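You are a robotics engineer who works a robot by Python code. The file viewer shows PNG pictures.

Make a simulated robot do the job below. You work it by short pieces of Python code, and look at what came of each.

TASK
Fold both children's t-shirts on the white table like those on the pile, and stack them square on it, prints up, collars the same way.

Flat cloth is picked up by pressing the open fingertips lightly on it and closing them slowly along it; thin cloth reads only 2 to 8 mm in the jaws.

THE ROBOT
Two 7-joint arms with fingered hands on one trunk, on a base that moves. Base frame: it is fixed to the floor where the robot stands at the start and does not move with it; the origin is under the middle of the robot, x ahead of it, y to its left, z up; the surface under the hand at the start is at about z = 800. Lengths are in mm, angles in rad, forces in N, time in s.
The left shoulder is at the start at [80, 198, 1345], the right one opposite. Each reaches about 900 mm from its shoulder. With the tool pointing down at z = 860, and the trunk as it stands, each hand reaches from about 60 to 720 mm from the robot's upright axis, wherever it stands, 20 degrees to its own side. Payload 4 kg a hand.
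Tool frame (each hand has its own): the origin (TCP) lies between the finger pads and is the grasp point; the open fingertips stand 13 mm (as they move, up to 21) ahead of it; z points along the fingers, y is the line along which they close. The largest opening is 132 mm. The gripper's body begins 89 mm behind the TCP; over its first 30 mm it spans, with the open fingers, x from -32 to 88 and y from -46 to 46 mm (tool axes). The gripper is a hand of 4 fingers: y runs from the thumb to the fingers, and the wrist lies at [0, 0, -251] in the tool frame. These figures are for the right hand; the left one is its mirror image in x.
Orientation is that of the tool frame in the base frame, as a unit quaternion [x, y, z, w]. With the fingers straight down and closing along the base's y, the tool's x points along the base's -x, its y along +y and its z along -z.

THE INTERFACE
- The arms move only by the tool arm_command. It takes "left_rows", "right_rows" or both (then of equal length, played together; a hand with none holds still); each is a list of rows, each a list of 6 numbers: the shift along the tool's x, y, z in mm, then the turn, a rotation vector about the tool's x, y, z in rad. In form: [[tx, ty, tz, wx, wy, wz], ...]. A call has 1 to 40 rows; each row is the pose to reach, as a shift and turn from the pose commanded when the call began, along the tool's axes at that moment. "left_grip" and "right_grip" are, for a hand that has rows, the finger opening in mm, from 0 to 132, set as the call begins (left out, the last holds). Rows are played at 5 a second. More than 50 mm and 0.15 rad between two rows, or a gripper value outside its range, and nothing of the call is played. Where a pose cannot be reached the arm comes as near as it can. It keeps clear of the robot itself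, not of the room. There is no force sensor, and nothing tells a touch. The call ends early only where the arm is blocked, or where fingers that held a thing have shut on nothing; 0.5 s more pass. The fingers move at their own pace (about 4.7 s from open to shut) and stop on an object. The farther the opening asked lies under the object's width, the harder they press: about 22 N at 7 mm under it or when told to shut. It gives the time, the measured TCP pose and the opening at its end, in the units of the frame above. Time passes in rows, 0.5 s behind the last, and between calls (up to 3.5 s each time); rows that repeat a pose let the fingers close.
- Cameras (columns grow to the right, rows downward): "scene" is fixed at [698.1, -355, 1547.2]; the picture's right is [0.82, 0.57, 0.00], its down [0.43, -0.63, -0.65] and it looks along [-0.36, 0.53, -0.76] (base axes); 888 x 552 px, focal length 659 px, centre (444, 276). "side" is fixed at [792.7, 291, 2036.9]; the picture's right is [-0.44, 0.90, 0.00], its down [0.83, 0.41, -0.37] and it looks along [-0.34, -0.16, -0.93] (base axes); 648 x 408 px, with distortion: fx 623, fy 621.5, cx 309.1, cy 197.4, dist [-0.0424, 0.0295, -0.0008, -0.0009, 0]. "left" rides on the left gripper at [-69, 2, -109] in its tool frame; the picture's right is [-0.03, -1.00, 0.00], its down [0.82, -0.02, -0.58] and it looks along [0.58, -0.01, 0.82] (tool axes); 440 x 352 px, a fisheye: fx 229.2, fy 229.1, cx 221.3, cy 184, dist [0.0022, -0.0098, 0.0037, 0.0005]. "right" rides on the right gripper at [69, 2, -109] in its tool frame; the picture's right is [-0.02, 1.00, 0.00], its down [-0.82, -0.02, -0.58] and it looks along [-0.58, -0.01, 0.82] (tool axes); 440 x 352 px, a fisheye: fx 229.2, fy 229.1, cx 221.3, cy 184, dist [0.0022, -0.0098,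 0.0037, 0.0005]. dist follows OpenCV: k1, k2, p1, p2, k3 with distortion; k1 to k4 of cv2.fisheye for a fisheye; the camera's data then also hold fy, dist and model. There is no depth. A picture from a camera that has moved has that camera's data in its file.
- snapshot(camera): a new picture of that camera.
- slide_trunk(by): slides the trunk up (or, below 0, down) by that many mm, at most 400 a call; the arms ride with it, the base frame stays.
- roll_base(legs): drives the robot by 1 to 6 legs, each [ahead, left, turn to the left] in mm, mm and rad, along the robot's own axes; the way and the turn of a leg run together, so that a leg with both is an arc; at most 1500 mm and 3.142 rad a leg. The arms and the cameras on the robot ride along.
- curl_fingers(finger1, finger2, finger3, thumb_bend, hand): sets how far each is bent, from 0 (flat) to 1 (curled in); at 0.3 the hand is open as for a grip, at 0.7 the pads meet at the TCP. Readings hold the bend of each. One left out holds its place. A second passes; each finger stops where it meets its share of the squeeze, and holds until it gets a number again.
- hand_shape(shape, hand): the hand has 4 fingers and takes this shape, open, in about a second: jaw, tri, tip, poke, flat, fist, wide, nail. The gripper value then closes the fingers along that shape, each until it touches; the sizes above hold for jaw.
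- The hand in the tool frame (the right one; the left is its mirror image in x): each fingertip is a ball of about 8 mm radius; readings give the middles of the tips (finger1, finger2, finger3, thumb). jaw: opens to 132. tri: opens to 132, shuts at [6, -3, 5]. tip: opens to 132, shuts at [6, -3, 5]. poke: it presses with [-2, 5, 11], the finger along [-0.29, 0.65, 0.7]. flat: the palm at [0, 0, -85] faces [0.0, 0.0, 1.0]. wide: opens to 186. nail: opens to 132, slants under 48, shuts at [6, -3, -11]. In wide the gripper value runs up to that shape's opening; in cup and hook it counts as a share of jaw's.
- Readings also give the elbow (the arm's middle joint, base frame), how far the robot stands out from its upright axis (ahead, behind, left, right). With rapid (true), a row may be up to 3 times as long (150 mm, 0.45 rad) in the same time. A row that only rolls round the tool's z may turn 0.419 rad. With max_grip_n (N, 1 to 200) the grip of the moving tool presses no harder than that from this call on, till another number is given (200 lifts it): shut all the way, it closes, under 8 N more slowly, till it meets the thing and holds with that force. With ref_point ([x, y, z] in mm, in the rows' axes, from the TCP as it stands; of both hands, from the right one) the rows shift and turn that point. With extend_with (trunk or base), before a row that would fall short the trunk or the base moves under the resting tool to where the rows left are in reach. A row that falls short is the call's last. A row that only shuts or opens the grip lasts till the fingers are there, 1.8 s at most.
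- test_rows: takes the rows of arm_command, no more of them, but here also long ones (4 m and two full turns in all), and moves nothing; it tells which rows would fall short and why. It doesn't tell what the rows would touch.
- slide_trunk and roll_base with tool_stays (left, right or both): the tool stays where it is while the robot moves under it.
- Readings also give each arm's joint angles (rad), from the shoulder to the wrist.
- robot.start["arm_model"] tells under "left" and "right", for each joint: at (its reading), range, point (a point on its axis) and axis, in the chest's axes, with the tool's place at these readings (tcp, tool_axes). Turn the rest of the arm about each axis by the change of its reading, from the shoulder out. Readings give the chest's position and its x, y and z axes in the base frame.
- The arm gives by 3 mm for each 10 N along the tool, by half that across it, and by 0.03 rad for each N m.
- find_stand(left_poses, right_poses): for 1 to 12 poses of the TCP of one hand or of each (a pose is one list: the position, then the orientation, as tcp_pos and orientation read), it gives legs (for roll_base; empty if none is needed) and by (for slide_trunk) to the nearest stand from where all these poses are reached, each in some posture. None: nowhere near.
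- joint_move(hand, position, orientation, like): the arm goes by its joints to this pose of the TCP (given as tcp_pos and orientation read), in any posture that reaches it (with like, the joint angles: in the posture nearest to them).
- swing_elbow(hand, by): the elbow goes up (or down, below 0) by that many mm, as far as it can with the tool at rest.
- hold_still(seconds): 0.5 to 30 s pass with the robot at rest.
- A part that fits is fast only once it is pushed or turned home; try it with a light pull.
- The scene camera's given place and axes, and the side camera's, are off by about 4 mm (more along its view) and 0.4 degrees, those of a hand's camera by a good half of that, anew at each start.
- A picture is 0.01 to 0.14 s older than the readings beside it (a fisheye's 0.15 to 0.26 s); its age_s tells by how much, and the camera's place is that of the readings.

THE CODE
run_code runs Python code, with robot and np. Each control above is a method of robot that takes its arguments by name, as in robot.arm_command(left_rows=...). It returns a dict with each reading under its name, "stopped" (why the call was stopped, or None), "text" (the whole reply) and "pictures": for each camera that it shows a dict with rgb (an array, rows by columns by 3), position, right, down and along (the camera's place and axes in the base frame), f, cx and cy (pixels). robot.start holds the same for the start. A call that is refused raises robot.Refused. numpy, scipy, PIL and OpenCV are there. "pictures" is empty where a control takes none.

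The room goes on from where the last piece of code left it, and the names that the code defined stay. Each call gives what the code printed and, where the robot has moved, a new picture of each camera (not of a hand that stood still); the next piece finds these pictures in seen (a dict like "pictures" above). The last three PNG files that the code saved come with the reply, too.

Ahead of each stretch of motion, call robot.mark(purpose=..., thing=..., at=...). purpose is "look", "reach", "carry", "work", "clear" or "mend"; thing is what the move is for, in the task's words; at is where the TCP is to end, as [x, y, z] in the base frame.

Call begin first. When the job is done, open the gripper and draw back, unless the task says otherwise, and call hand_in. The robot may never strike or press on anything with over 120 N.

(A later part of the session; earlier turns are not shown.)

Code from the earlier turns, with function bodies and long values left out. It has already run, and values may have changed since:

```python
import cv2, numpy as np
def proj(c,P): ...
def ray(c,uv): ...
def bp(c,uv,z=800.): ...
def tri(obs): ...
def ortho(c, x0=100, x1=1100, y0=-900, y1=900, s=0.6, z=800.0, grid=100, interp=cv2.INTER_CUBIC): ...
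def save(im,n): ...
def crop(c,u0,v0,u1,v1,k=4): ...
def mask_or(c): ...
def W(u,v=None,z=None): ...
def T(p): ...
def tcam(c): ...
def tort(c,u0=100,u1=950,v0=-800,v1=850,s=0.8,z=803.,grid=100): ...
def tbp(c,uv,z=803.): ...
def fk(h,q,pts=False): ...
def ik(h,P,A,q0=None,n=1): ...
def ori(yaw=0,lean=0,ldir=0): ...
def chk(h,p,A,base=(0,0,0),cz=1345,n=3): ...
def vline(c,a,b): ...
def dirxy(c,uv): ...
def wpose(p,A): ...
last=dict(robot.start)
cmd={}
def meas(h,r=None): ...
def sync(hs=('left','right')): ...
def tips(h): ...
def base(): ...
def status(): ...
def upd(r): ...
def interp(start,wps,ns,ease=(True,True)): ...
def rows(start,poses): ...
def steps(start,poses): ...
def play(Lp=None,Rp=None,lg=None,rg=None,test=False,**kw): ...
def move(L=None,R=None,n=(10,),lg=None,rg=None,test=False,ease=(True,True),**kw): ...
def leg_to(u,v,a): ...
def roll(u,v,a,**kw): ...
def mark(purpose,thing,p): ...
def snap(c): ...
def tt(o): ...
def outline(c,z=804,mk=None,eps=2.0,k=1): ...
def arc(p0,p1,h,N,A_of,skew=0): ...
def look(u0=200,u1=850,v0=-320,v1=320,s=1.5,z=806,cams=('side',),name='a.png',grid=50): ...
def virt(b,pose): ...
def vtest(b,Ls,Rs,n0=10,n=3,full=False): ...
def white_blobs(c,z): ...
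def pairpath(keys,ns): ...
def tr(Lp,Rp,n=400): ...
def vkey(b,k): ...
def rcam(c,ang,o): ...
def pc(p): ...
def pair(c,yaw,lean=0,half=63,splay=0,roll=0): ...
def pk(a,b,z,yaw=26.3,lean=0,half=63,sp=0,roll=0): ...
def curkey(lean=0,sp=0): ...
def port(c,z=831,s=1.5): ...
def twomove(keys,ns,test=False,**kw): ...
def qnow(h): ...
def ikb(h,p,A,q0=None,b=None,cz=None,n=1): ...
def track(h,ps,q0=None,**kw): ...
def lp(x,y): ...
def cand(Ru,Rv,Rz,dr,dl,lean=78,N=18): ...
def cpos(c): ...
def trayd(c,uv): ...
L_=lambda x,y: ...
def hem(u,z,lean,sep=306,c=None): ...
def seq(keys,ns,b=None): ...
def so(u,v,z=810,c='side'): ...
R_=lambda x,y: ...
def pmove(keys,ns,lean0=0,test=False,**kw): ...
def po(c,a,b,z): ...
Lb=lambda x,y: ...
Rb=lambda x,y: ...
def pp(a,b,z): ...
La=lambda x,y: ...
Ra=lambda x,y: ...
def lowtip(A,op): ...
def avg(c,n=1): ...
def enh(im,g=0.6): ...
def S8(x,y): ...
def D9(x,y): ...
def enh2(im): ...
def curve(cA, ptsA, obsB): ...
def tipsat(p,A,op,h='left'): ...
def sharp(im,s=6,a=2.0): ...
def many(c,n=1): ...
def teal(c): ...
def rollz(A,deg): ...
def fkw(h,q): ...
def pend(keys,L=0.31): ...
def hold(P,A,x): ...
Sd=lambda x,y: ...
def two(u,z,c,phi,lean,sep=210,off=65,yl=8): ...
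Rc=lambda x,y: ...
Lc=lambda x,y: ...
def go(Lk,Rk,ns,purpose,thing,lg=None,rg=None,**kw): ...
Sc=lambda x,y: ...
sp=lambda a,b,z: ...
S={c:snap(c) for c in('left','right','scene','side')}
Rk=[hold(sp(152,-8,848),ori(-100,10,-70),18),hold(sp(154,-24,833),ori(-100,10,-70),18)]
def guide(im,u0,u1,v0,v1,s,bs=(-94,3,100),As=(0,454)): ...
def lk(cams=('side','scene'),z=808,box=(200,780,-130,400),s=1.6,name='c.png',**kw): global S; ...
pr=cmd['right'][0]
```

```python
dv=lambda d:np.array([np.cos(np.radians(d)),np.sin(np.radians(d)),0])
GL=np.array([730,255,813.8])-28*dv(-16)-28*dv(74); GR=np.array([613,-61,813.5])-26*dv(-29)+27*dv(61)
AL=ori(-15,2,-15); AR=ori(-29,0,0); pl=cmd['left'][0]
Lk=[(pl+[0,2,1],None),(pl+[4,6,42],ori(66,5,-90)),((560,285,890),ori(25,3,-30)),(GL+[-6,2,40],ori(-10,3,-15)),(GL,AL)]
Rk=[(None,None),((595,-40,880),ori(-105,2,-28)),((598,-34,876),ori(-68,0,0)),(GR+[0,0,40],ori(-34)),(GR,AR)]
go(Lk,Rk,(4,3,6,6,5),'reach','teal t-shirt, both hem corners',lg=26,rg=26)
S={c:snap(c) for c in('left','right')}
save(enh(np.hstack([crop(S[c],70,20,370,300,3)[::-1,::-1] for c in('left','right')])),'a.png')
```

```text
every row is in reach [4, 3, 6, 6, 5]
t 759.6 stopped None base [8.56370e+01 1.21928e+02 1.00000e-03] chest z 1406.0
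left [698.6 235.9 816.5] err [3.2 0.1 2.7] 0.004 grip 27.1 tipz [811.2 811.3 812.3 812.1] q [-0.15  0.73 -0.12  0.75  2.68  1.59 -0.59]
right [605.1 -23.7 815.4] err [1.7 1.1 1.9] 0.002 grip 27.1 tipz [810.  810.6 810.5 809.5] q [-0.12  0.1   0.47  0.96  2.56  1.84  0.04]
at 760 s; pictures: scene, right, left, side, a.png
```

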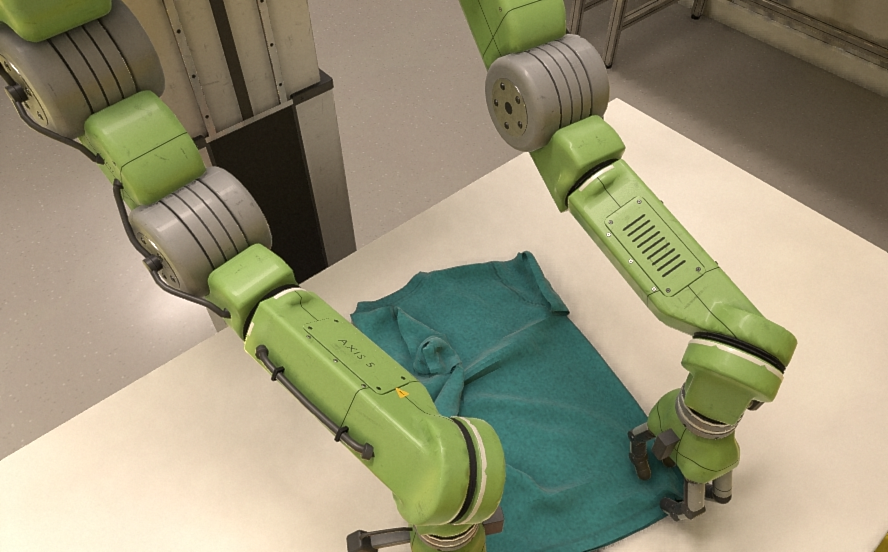

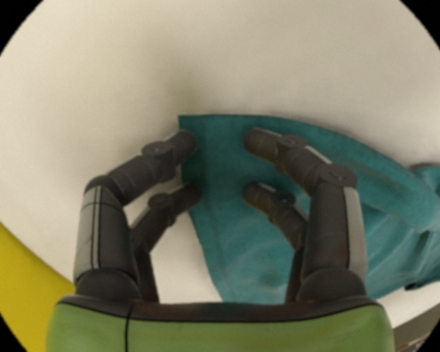

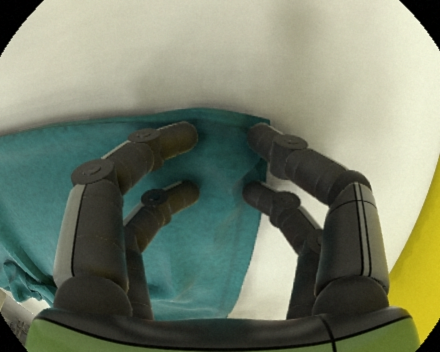

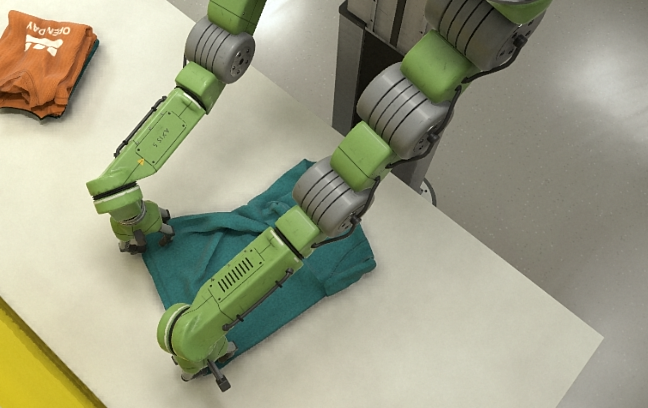

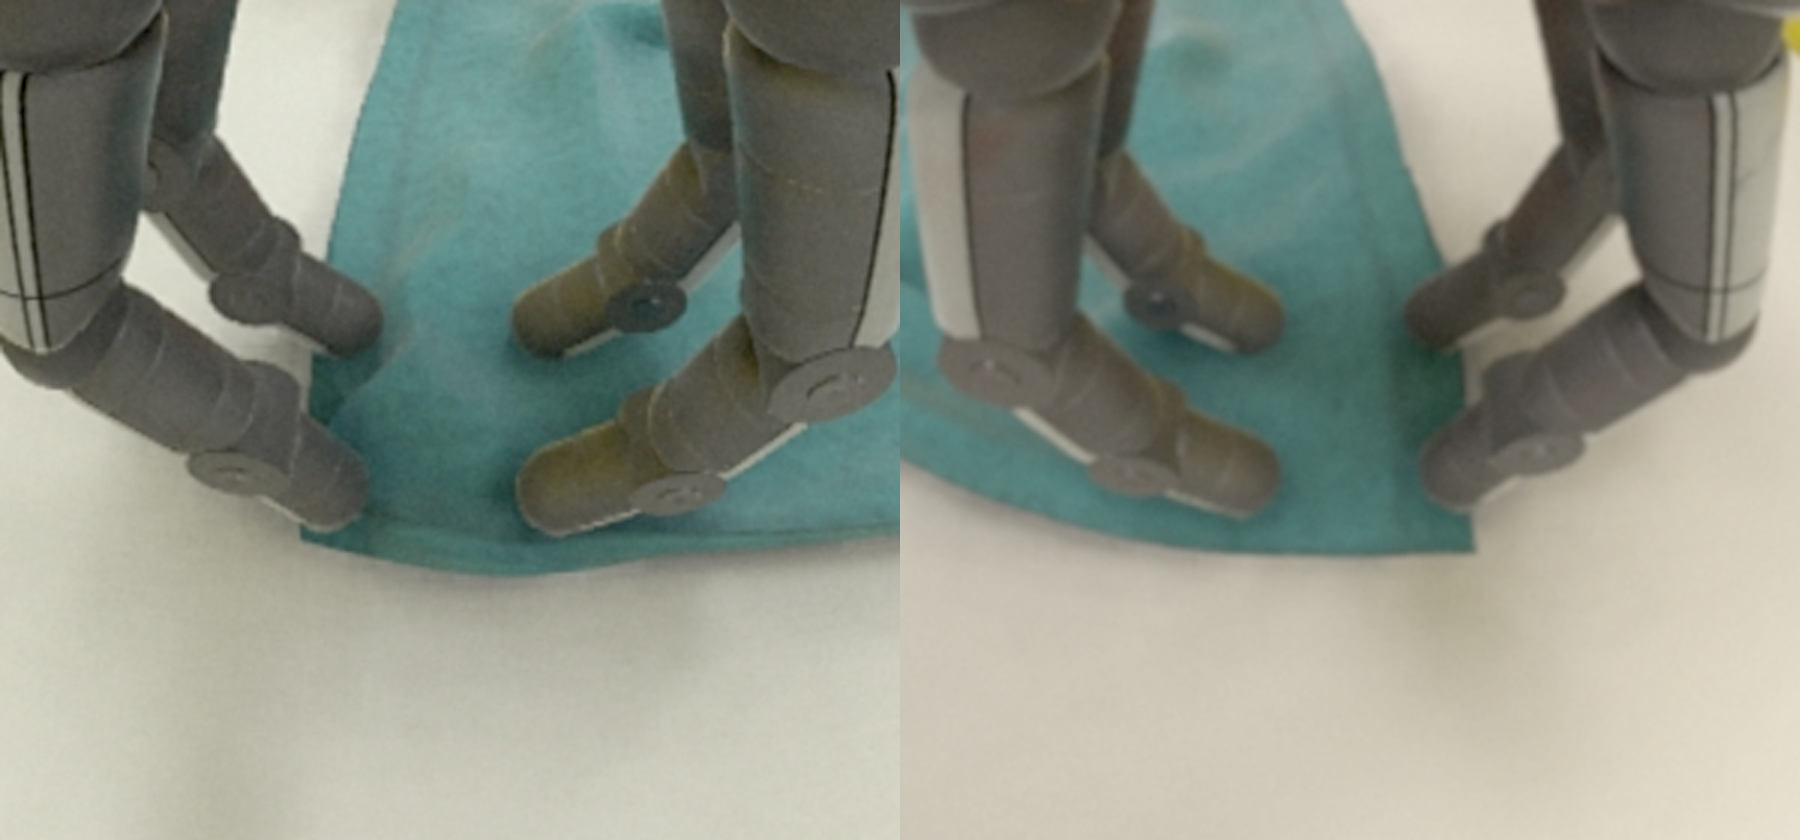

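```python
pl2=GL-11*dv(-15)+[0,0,1]; pr2=GR-11*dv(-29)+[0,0,.7]
mark('work','teal t-shirt, pinch both hem corners',pr2)
move([(pl2,None),(pl2,None)],[(pr2,None),(pr2,None)],n=(4,3),lg=0,rg=0,ease=(False,True))
ps=pair((620,110,880),-15,8,138)
go([ps[0]],[ps[1]],(5,),'work','teal t-shirt, lift it by the hem'); print(last['left_fingertips'],last['right_fingertips'])
S={c:snap(c) for c in('left','right')}
save(enh(np.hstack([crop(S[c],70,20,370,300,3)[::-1,::-1] for c in('left','right')])),'a.png')
```

```text
every row is in reach [5]
t 763.6 stopped None base [8.56630e+01 1.21831e+02 1.00000e-03] chest z 1405.7
left [657.8 243.1 878.6] err [ 2.  -0.2 -1.4] 0.003 grip 0.0 tipz [874.  873.8 871.7 871.5] q [-0.16  0.6   0.06  0.95  2.37  2.17 -0.86]
right [585.9 -22.9 879.4] err [ 1.7  0.4 -0.6] 0.006 grip 0.0 tipz [874.8 874.6 872.7 872.5] q [-0.09  0.04  0.69  0.93  2.39  2.25 -0.44]
[[-17.2, 8.8, 5.9], [18.1, 9.2, 6.2], [17.8, -7.3, 6.0], [-18.1, -6.5, 6.2]] [[18.8, 9.3, 5.9], [-17.7, 8.1, 6.1], [-18.4, -7.9, 5.7], [18.7, -6.6, 5.9]]
at 764 s; pictures: scene, right, left, side, a.png
```

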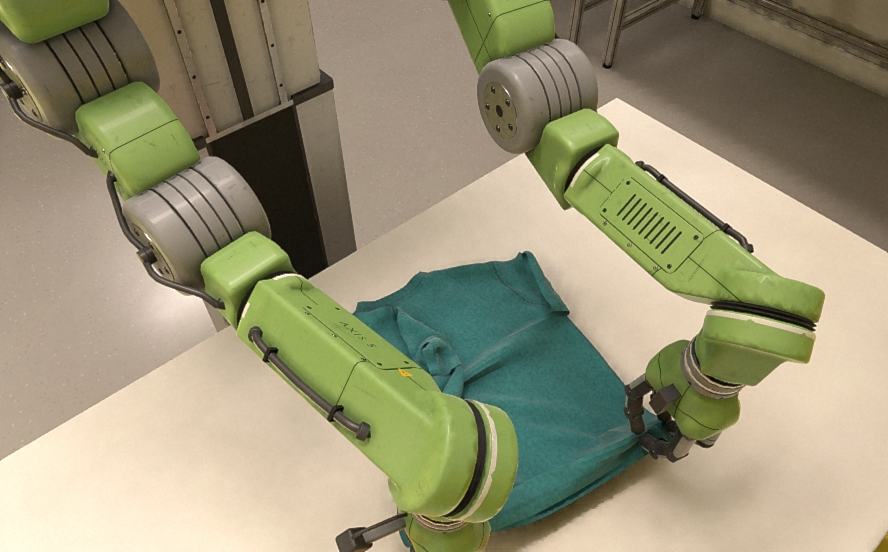

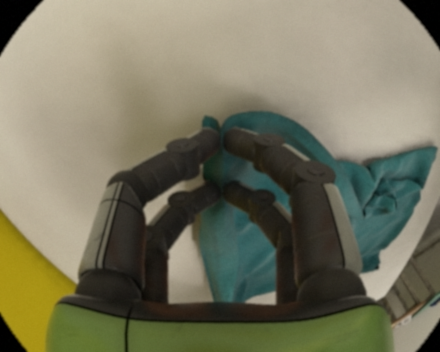

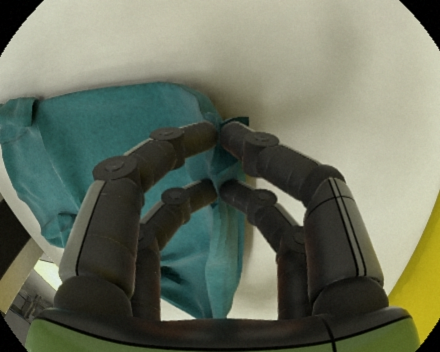

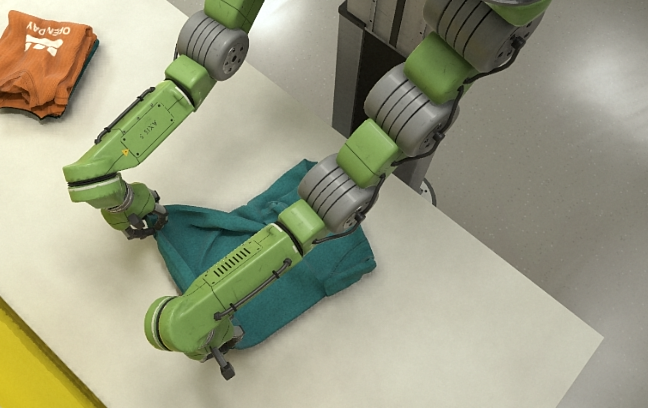

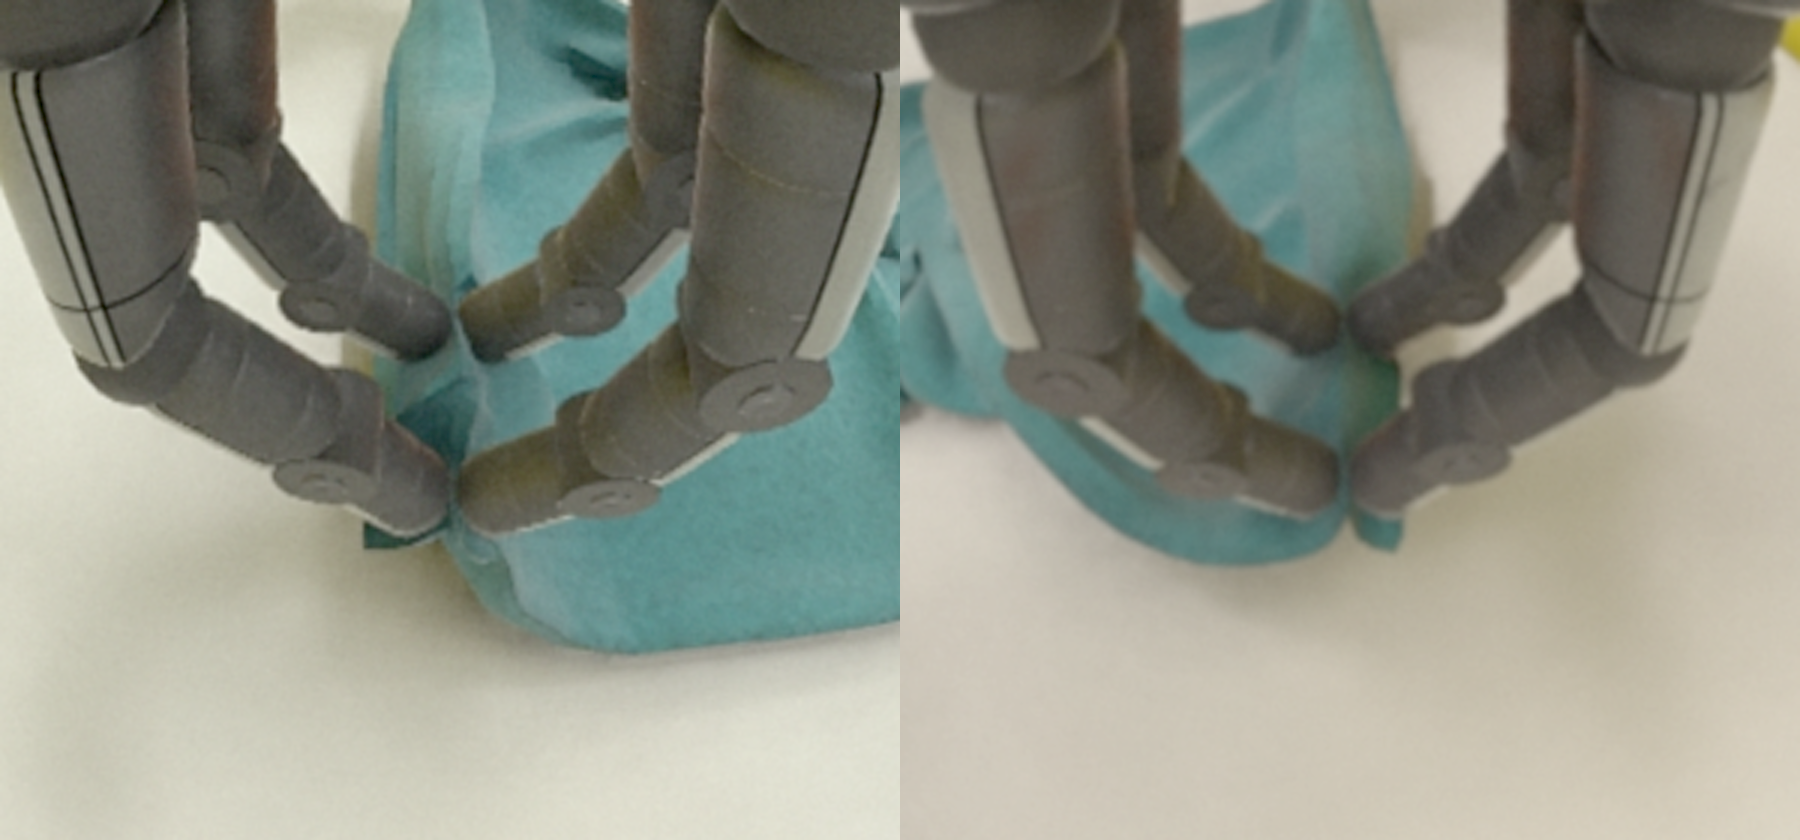

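```python
ps=[pair((545,112,1040),-8,-20,139),pair((490,116,1190),-2,-40,140),pair((478,120,1305),0,-50,141)]
go([p[0] for p in ps],[p[1] for p in ps],(6,5,5),'work','teal t-shirt, lift it by the hem'); print(last['left_fingertips'],last['right_fingertips'])
```

```text
every row is in reach [6, 5, 5]
t 767.7 stopped None base [8.56630e+01 1.21831e+02 1.00000e-03] chest z 1407.1
left [ 479.5  261.6 1303.9] err [ 1.5  0.6 -1.1] 0.004 grip 0.0 tipz [1293.4 1294.5 1305.7 1305.9] q [-0.44 -0.72  1.43  2.19  1.53  2.81 -1.13]
right [ 478.3  -20.3 1304.4] err [ 0.3  0.7 -0.6] 0.002 grip 0.0 tipz [1295.  1295.4 1307.5 1306.1] q [-0.44 -0.9   1.54  2.17  1.74  2.56 -0.88]
[[-17.2, 8.8, 5.9], [17.9, 8.3, 4.8], [17.8, -7.3, 6.0], [-18.2, -7.8, 6.2]] [[18.4, 9.0, 3.9], [-17.9, 7.1, 5.6], [-17.2, -9.9, 7.0], [19.4, -7.6, 6.5]]
at 768 s; pictures: scene, right, left, side
```

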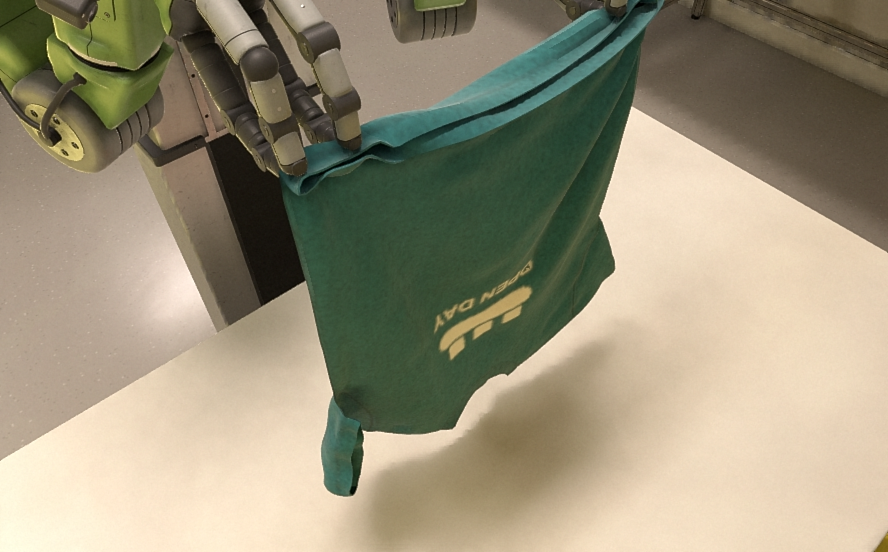

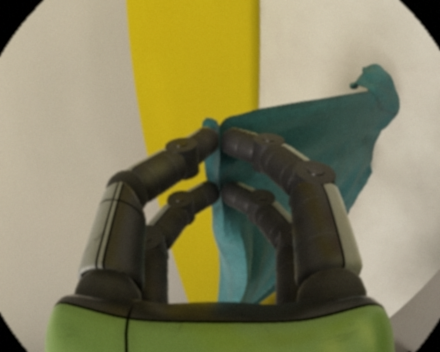

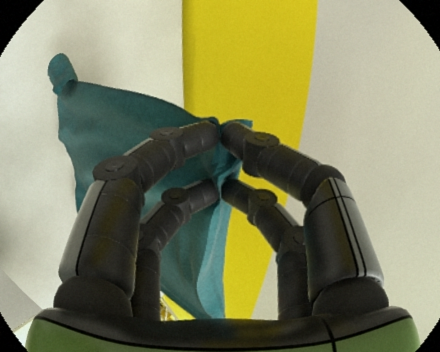

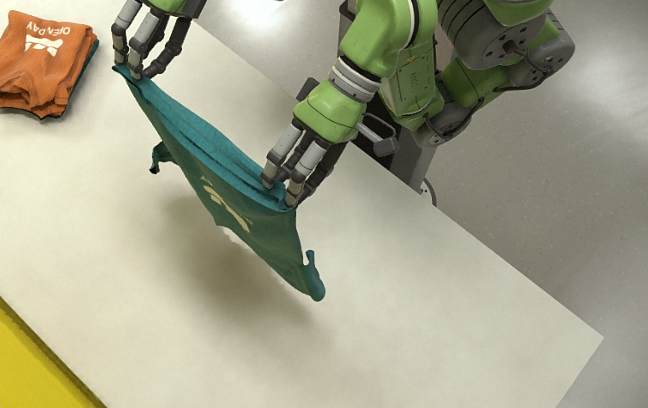

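```python
S={c:snap(c) for c in('left','side','right','scene')}
save(enh(np.hstack([crop(S['scene'],290,360,410,520,5),crop(S['scene'],540,180,660,340,5)])),'a.png')
save(enh(np.hstack([crop(S['side'],130,115,210,205,9),crop(S['side'],265,225,345,315,9)])),'b.png')
save(enh(np.hstack([crop(S['left'],20,30,140,170,6),crop(S['right'],310,30,430,170,6)])),'c.png')
```

```text
at 769 s; pictures: a.png, b.png, c.png
```

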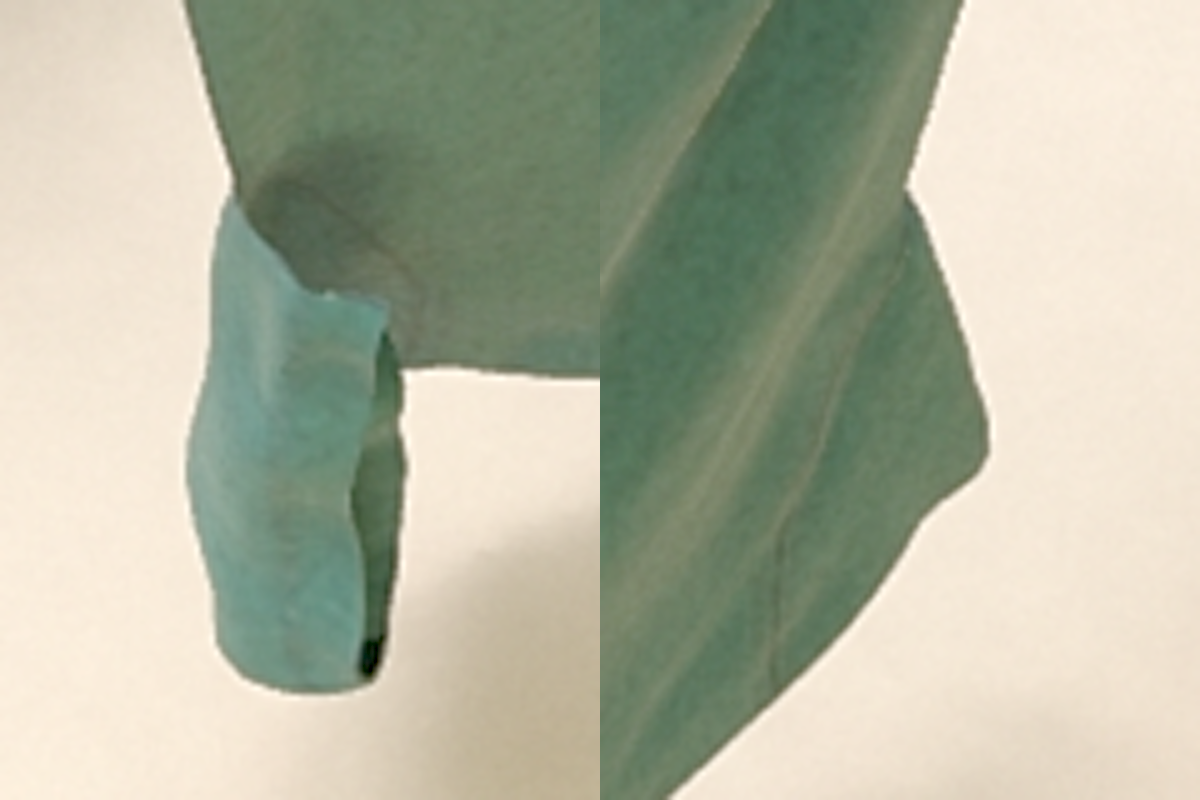

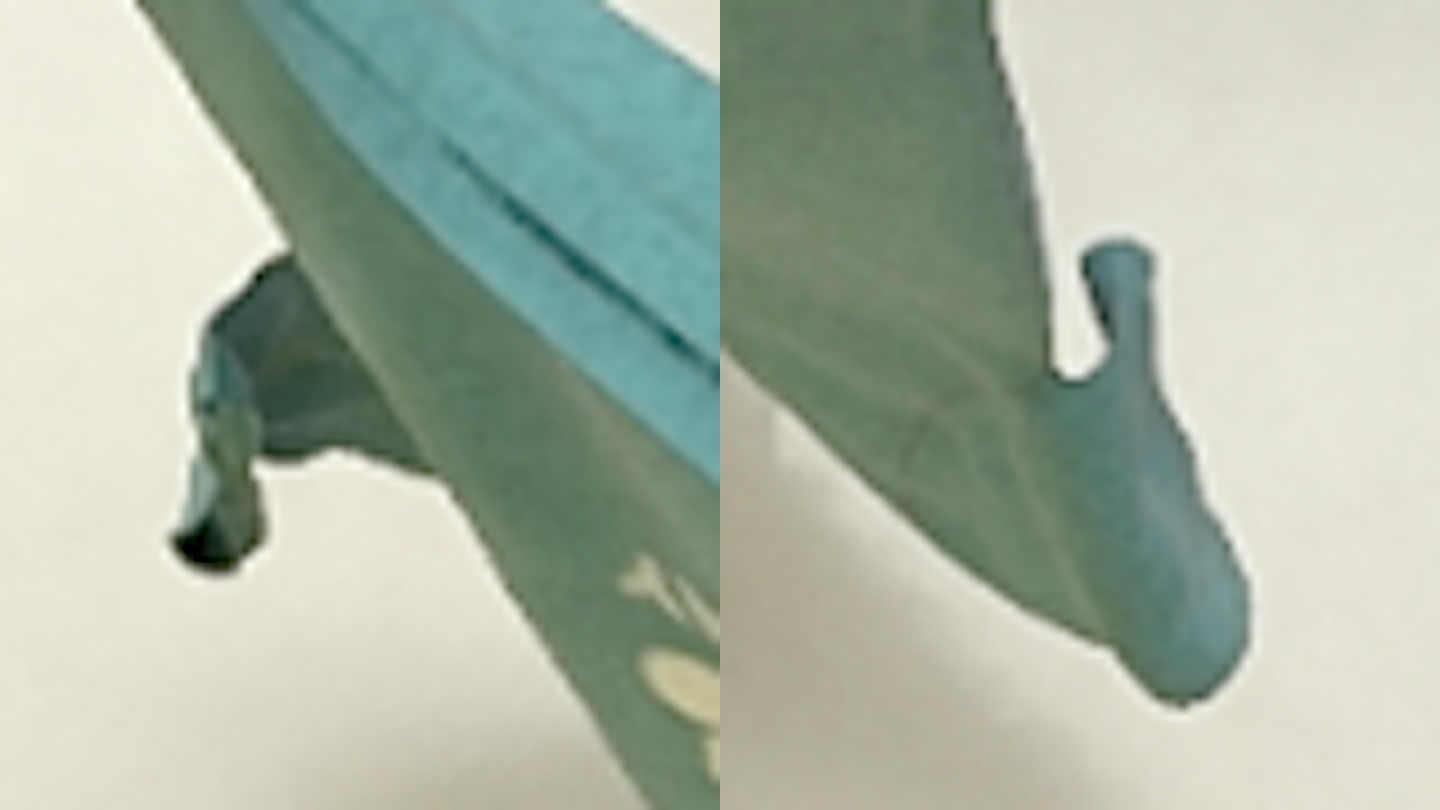

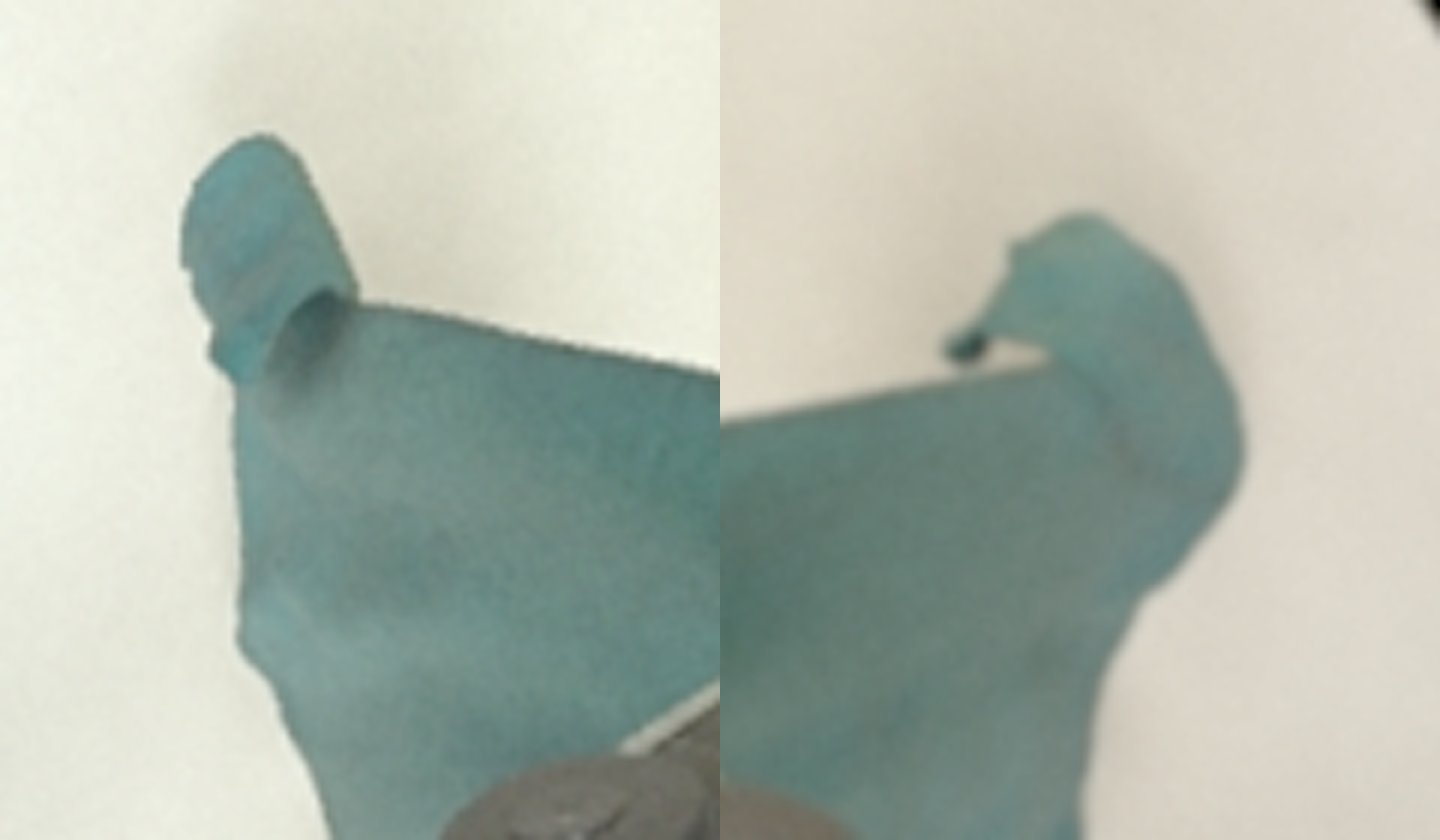

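```python
Sc=lambda x,y:(S['scene'],(290+(x+.5)/5-.5,360+(y+.5)/5-.5)); Sd=lambda x,y:(S['side'],(130+(x+.5)/9-.5,115+(y+.5)/9-.5)); Rc=lambda x,y:(S['right'],(310+(x-720+.5)/6-.5,30+(y+.5)/6-.5))
print('cuff low',tt([Sc(370,670),Sd(205,555)]),tt([Sc(370,670),Sd(205,555),Rc(965,350)]))
print('cuff high',tt([Sc(385,310),Sd(215,400)]),'armpit',tt([Sc(238,200),Rc(1055,362)]))
save(np.hstack([enh(crop(S['scene'],430,340,550,450,6)),enh(crop(S['side'],190,190,310,300,6))]),'a.png')
```

```text
cuff low (array([526.1, -61.7, 936.5]), [array([-3.2, -2.3]), array([-0.7,  1.8])]) (array([532.4, -48. , 961.3]), [array([ 10.2, -17.3]), array([-1.2,  3.2]), array([ 2.1, -9.7])])
cuff high (array([ 514.6,  -37.7, 1031.8]), [array([-2.2, -1.5]), array([-0.4,  1.2])]) armpit (array([ 485. ,  -44.5, 1035.8]), [array([ 0.6, -0.3]), array([ 0.1, -0.3])])
at 769 s; pictures: a.png
```

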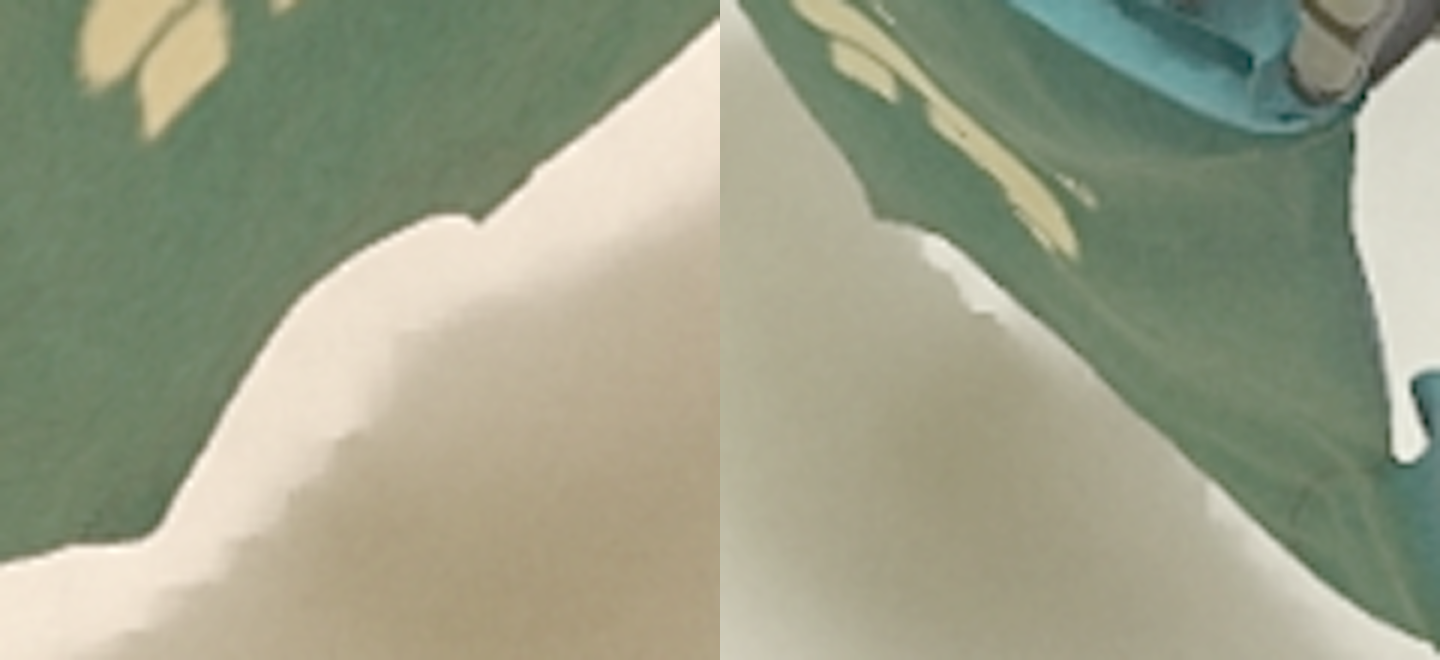

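```python
mark('carry','teal t-shirt, to lay it flat print down',cmd['right'][0]+[-260,-120,0])
roll(-175,0,0); status()
```

```text
t 771.8 stopped None base [-1.75507e+02 -9.20000e-01  3.00000e-03] chest z 1407.1
left [ 217.1  139.4 1304.5] err [0. 0. 0.] 0.0 grip 0.0 tipz [1294.  1295.  1306.2 1306.5] q [-0.44 -0.72  1.44  2.19  1.53  2.81 -1.14]
right [ 215.7 -142.5 1305.3] err [0. 0. 0.] 0.0 grip 0.0 tipz [1295.9 1296.3 1308.4 1307. ] q [-0.44 -0.9   1.54  2.16  1.74  2.56 -0.88]
at 772 s; pictures: scene, right, left, side
```

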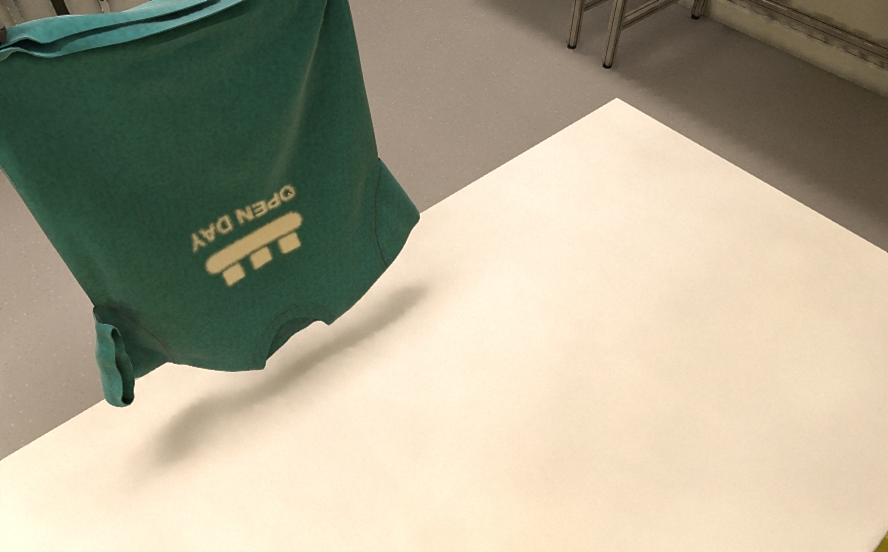

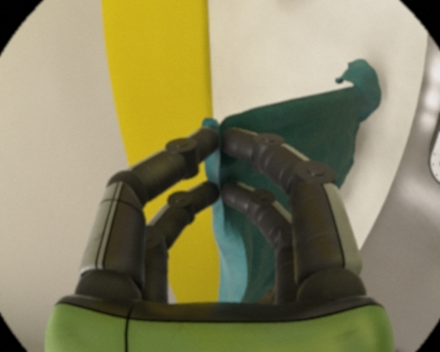

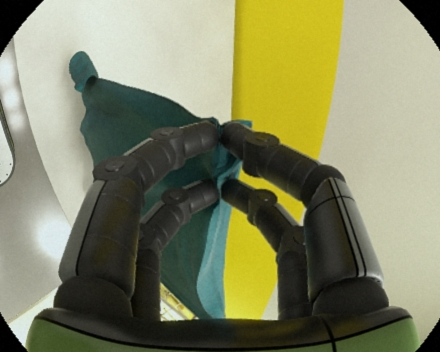

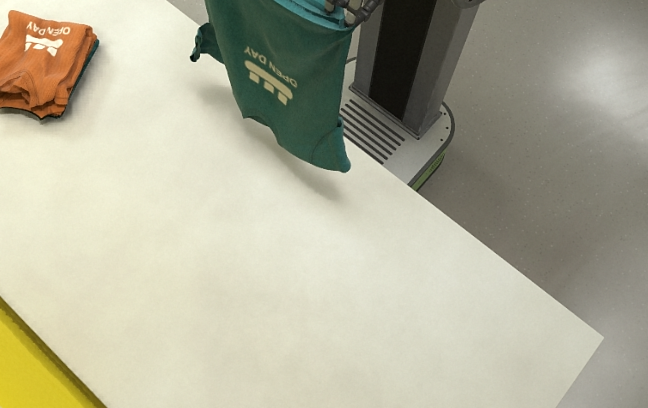

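```python
c0=(cmd['left'][0]+cmd['right'][0])/2; print(c0)
ks=[((240,c0[1],1252),0,-47,141),((285,c0[1]+2,1198),0,-44,141),((318,c0[1]+14,1160),0,-42,141),((345,c0[1]+90,1138),0,-40,141)]
ps=[pair(*k) for k in ks]
go([p[0] for p in ps],[p[1] for p in ps],(3,2,2,4),'carry','teal t-shirt, lay it flat print down')
S={c:snap(c) for c in('left','side','right','scene')}
save(enh(crop(S['scene'],170,130,560,440,3)),'a.png')
```

```text
[ 216.36961067   -1.51791978 1304.9       ]
every row is in reach [3, 2, 2, 4]
t 777.4 stopped None base [-1.75313e+02 -8.68000e-01  3.00000e-03] chest z 1404.1
left [ 346.5  230.1 1136.6] err [ 1.5  0.6 -1.4] 0.003 grip 0.0 tipz [1126.4 1127.6 1136.7 1136.8] q [ 0.11 -0.26  0.74  2.01  2.41  2.25 -0.88]
right [ 347.3  -51.7 1136.1] err [ 2.3  0.8 -1.9] 0.005 grip 0.0 tipz [1127.4 1127.2 1137.  1136. ] q [-0.48 -0.32  0.98  1.72  2.09  2.15 -0.42]
at 778 s; pictures: scene, right, left, side, a.png
```

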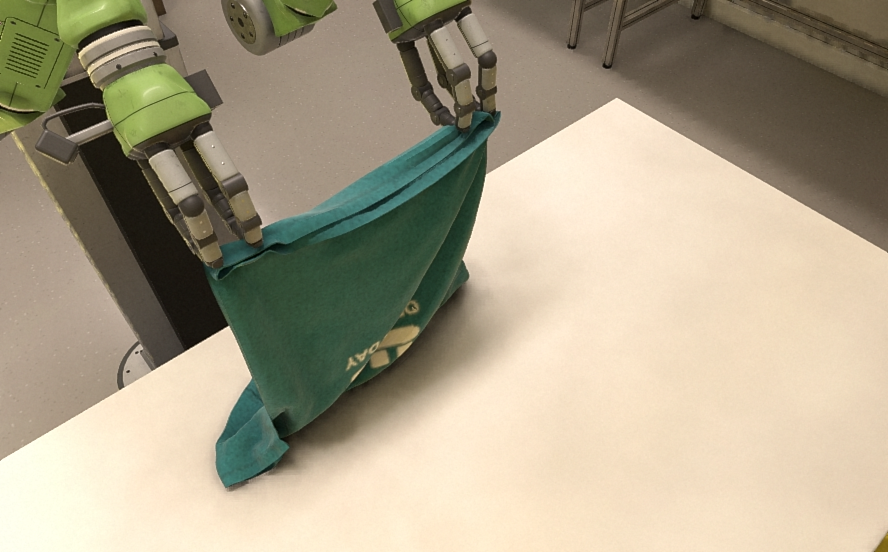

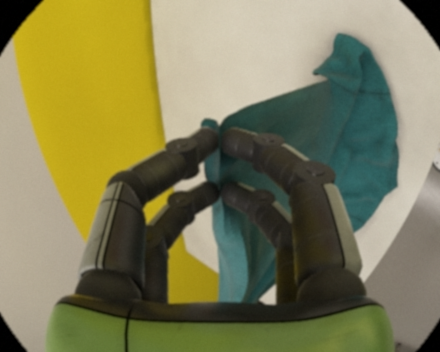

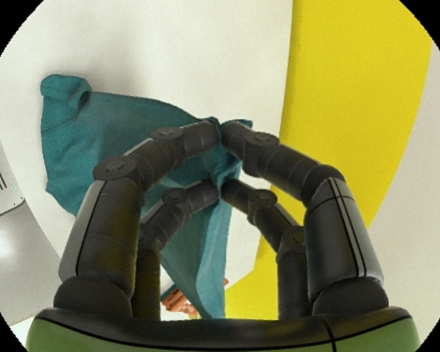

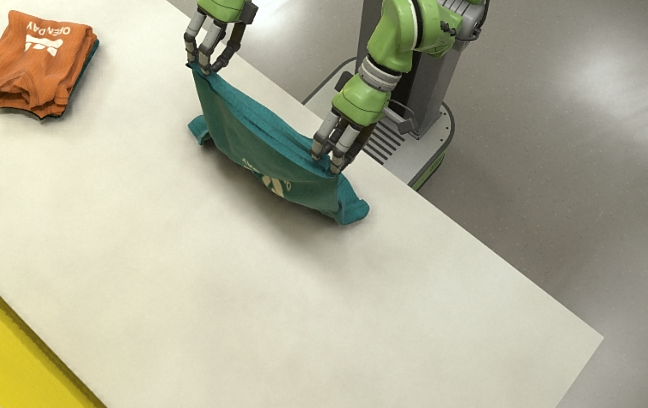

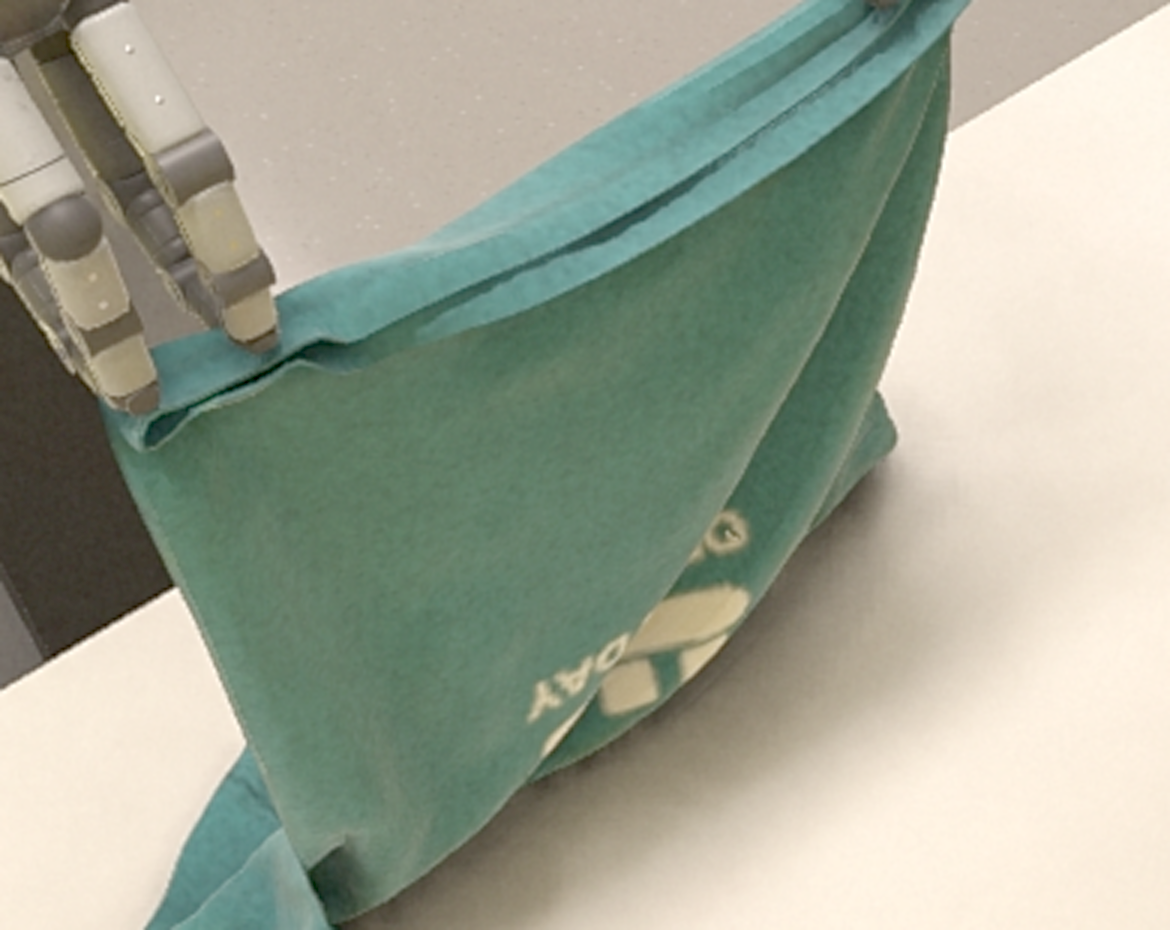

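```python
save(np.hstack([sharp(enh(crop(S['scene'],200,380,320,500,7)),7,.6),sharp(enh(crop(S['right'],290,20,410,140,7)),7,.6)]),'a.png')
print(tbp(S['scene'],(228,489),801).round(),tbp(S['right'],(398,186),802).round(),tbp(S['left'],(49,193),802).round(),tbp(S['right'],(340,34),810).round())
```

```text
[[ 370. -155.  801.]] [[204.  84. 802.]] [[203.  75. 802.]] [[ 365. -154.  810.]]
at 778 s; pictures: a.png
```

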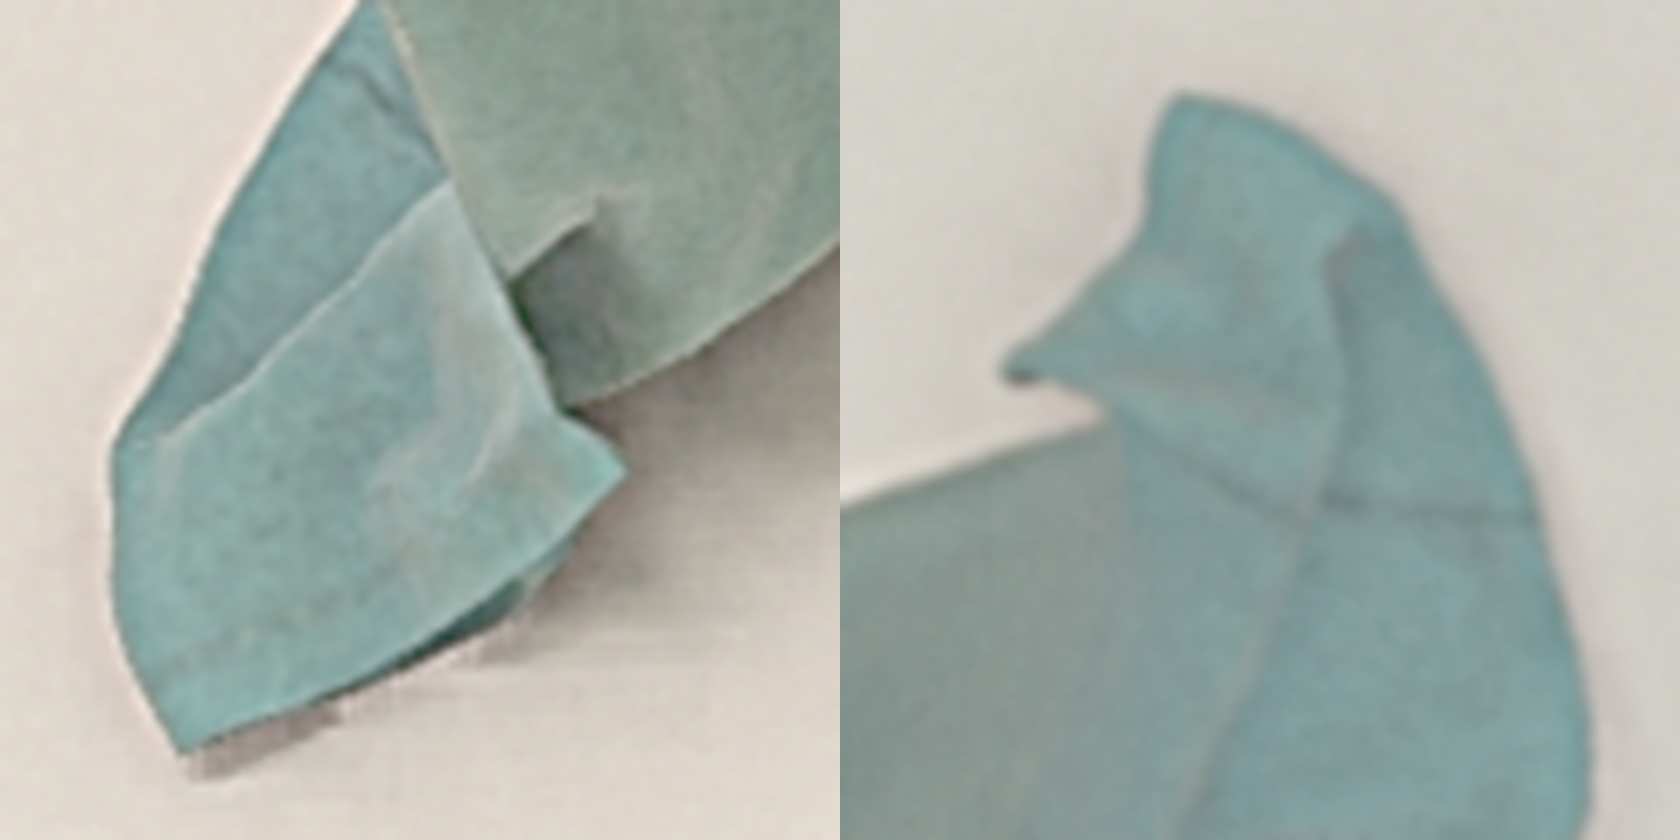

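```python
ks=[((435,92,1078),0,-36,141),((530,82,990),0,-31,141),((570,72,958),0,-28,141)]
ps=[pair(*k) for k in ks]
if go([p[0] for p in ps],[p[1] for p in ps],(4,4,3),'carry','teal t-shirt, lay it flat print down'):
    mark('carry','teal t-shirt, lay it flat print down',(695,-85,822))
    roll(88,55,0,tool_stays='both'); status()
    save(enh(tort(snap('side'),180,780,-260,380,1.6,804,50)),'a.png')
```

```text
every row is in reach [4, 4, 3]
t 780.3 stopped None base [-1.75313e+02 -8.68000e-01  3.00000e-03] chest z 1403.2
left [571.1 212.9 957. ] err [ 1.1 -0.1 -1. ] 0.005 grip 0.0 tipz [947.6 948.9 955.2 955.2] q [ 0.03  0.58  0.22  0.93  2.74  1.45 -0.45]
right [571.4 -68.8 956.2] err [ 1.4  0.2 -1.8] 0.002 grip 0.0 tipz [947.8 947.9 955.2 954. ] q [-0.23  0.65  0.22  0.79  2.63  1.4  -0.15]
t 786.4 stopped None base [8.5735e+01 5.5296e+01 3.0000e-03] chest z 1403.9
left [569.8 216.3 956.9] err [0. 0. 0.] 0.0 grip 0.0 tipz [947.5 948.8 955.  955. ] q [-0.14 -0.39  0.52  1.87  2.5   1.83 -0.45]
right [571.6 -65.8 956.4] err [0. 0. 0.] 0.0 grip 0.0 tipz [948.  948.1 955.4 954.2] q [-0.26 -0.42  0.61  1.78  2.46  1.81 -0.33]
at 786 s; pictures: scene, right, left, side, a.png
```

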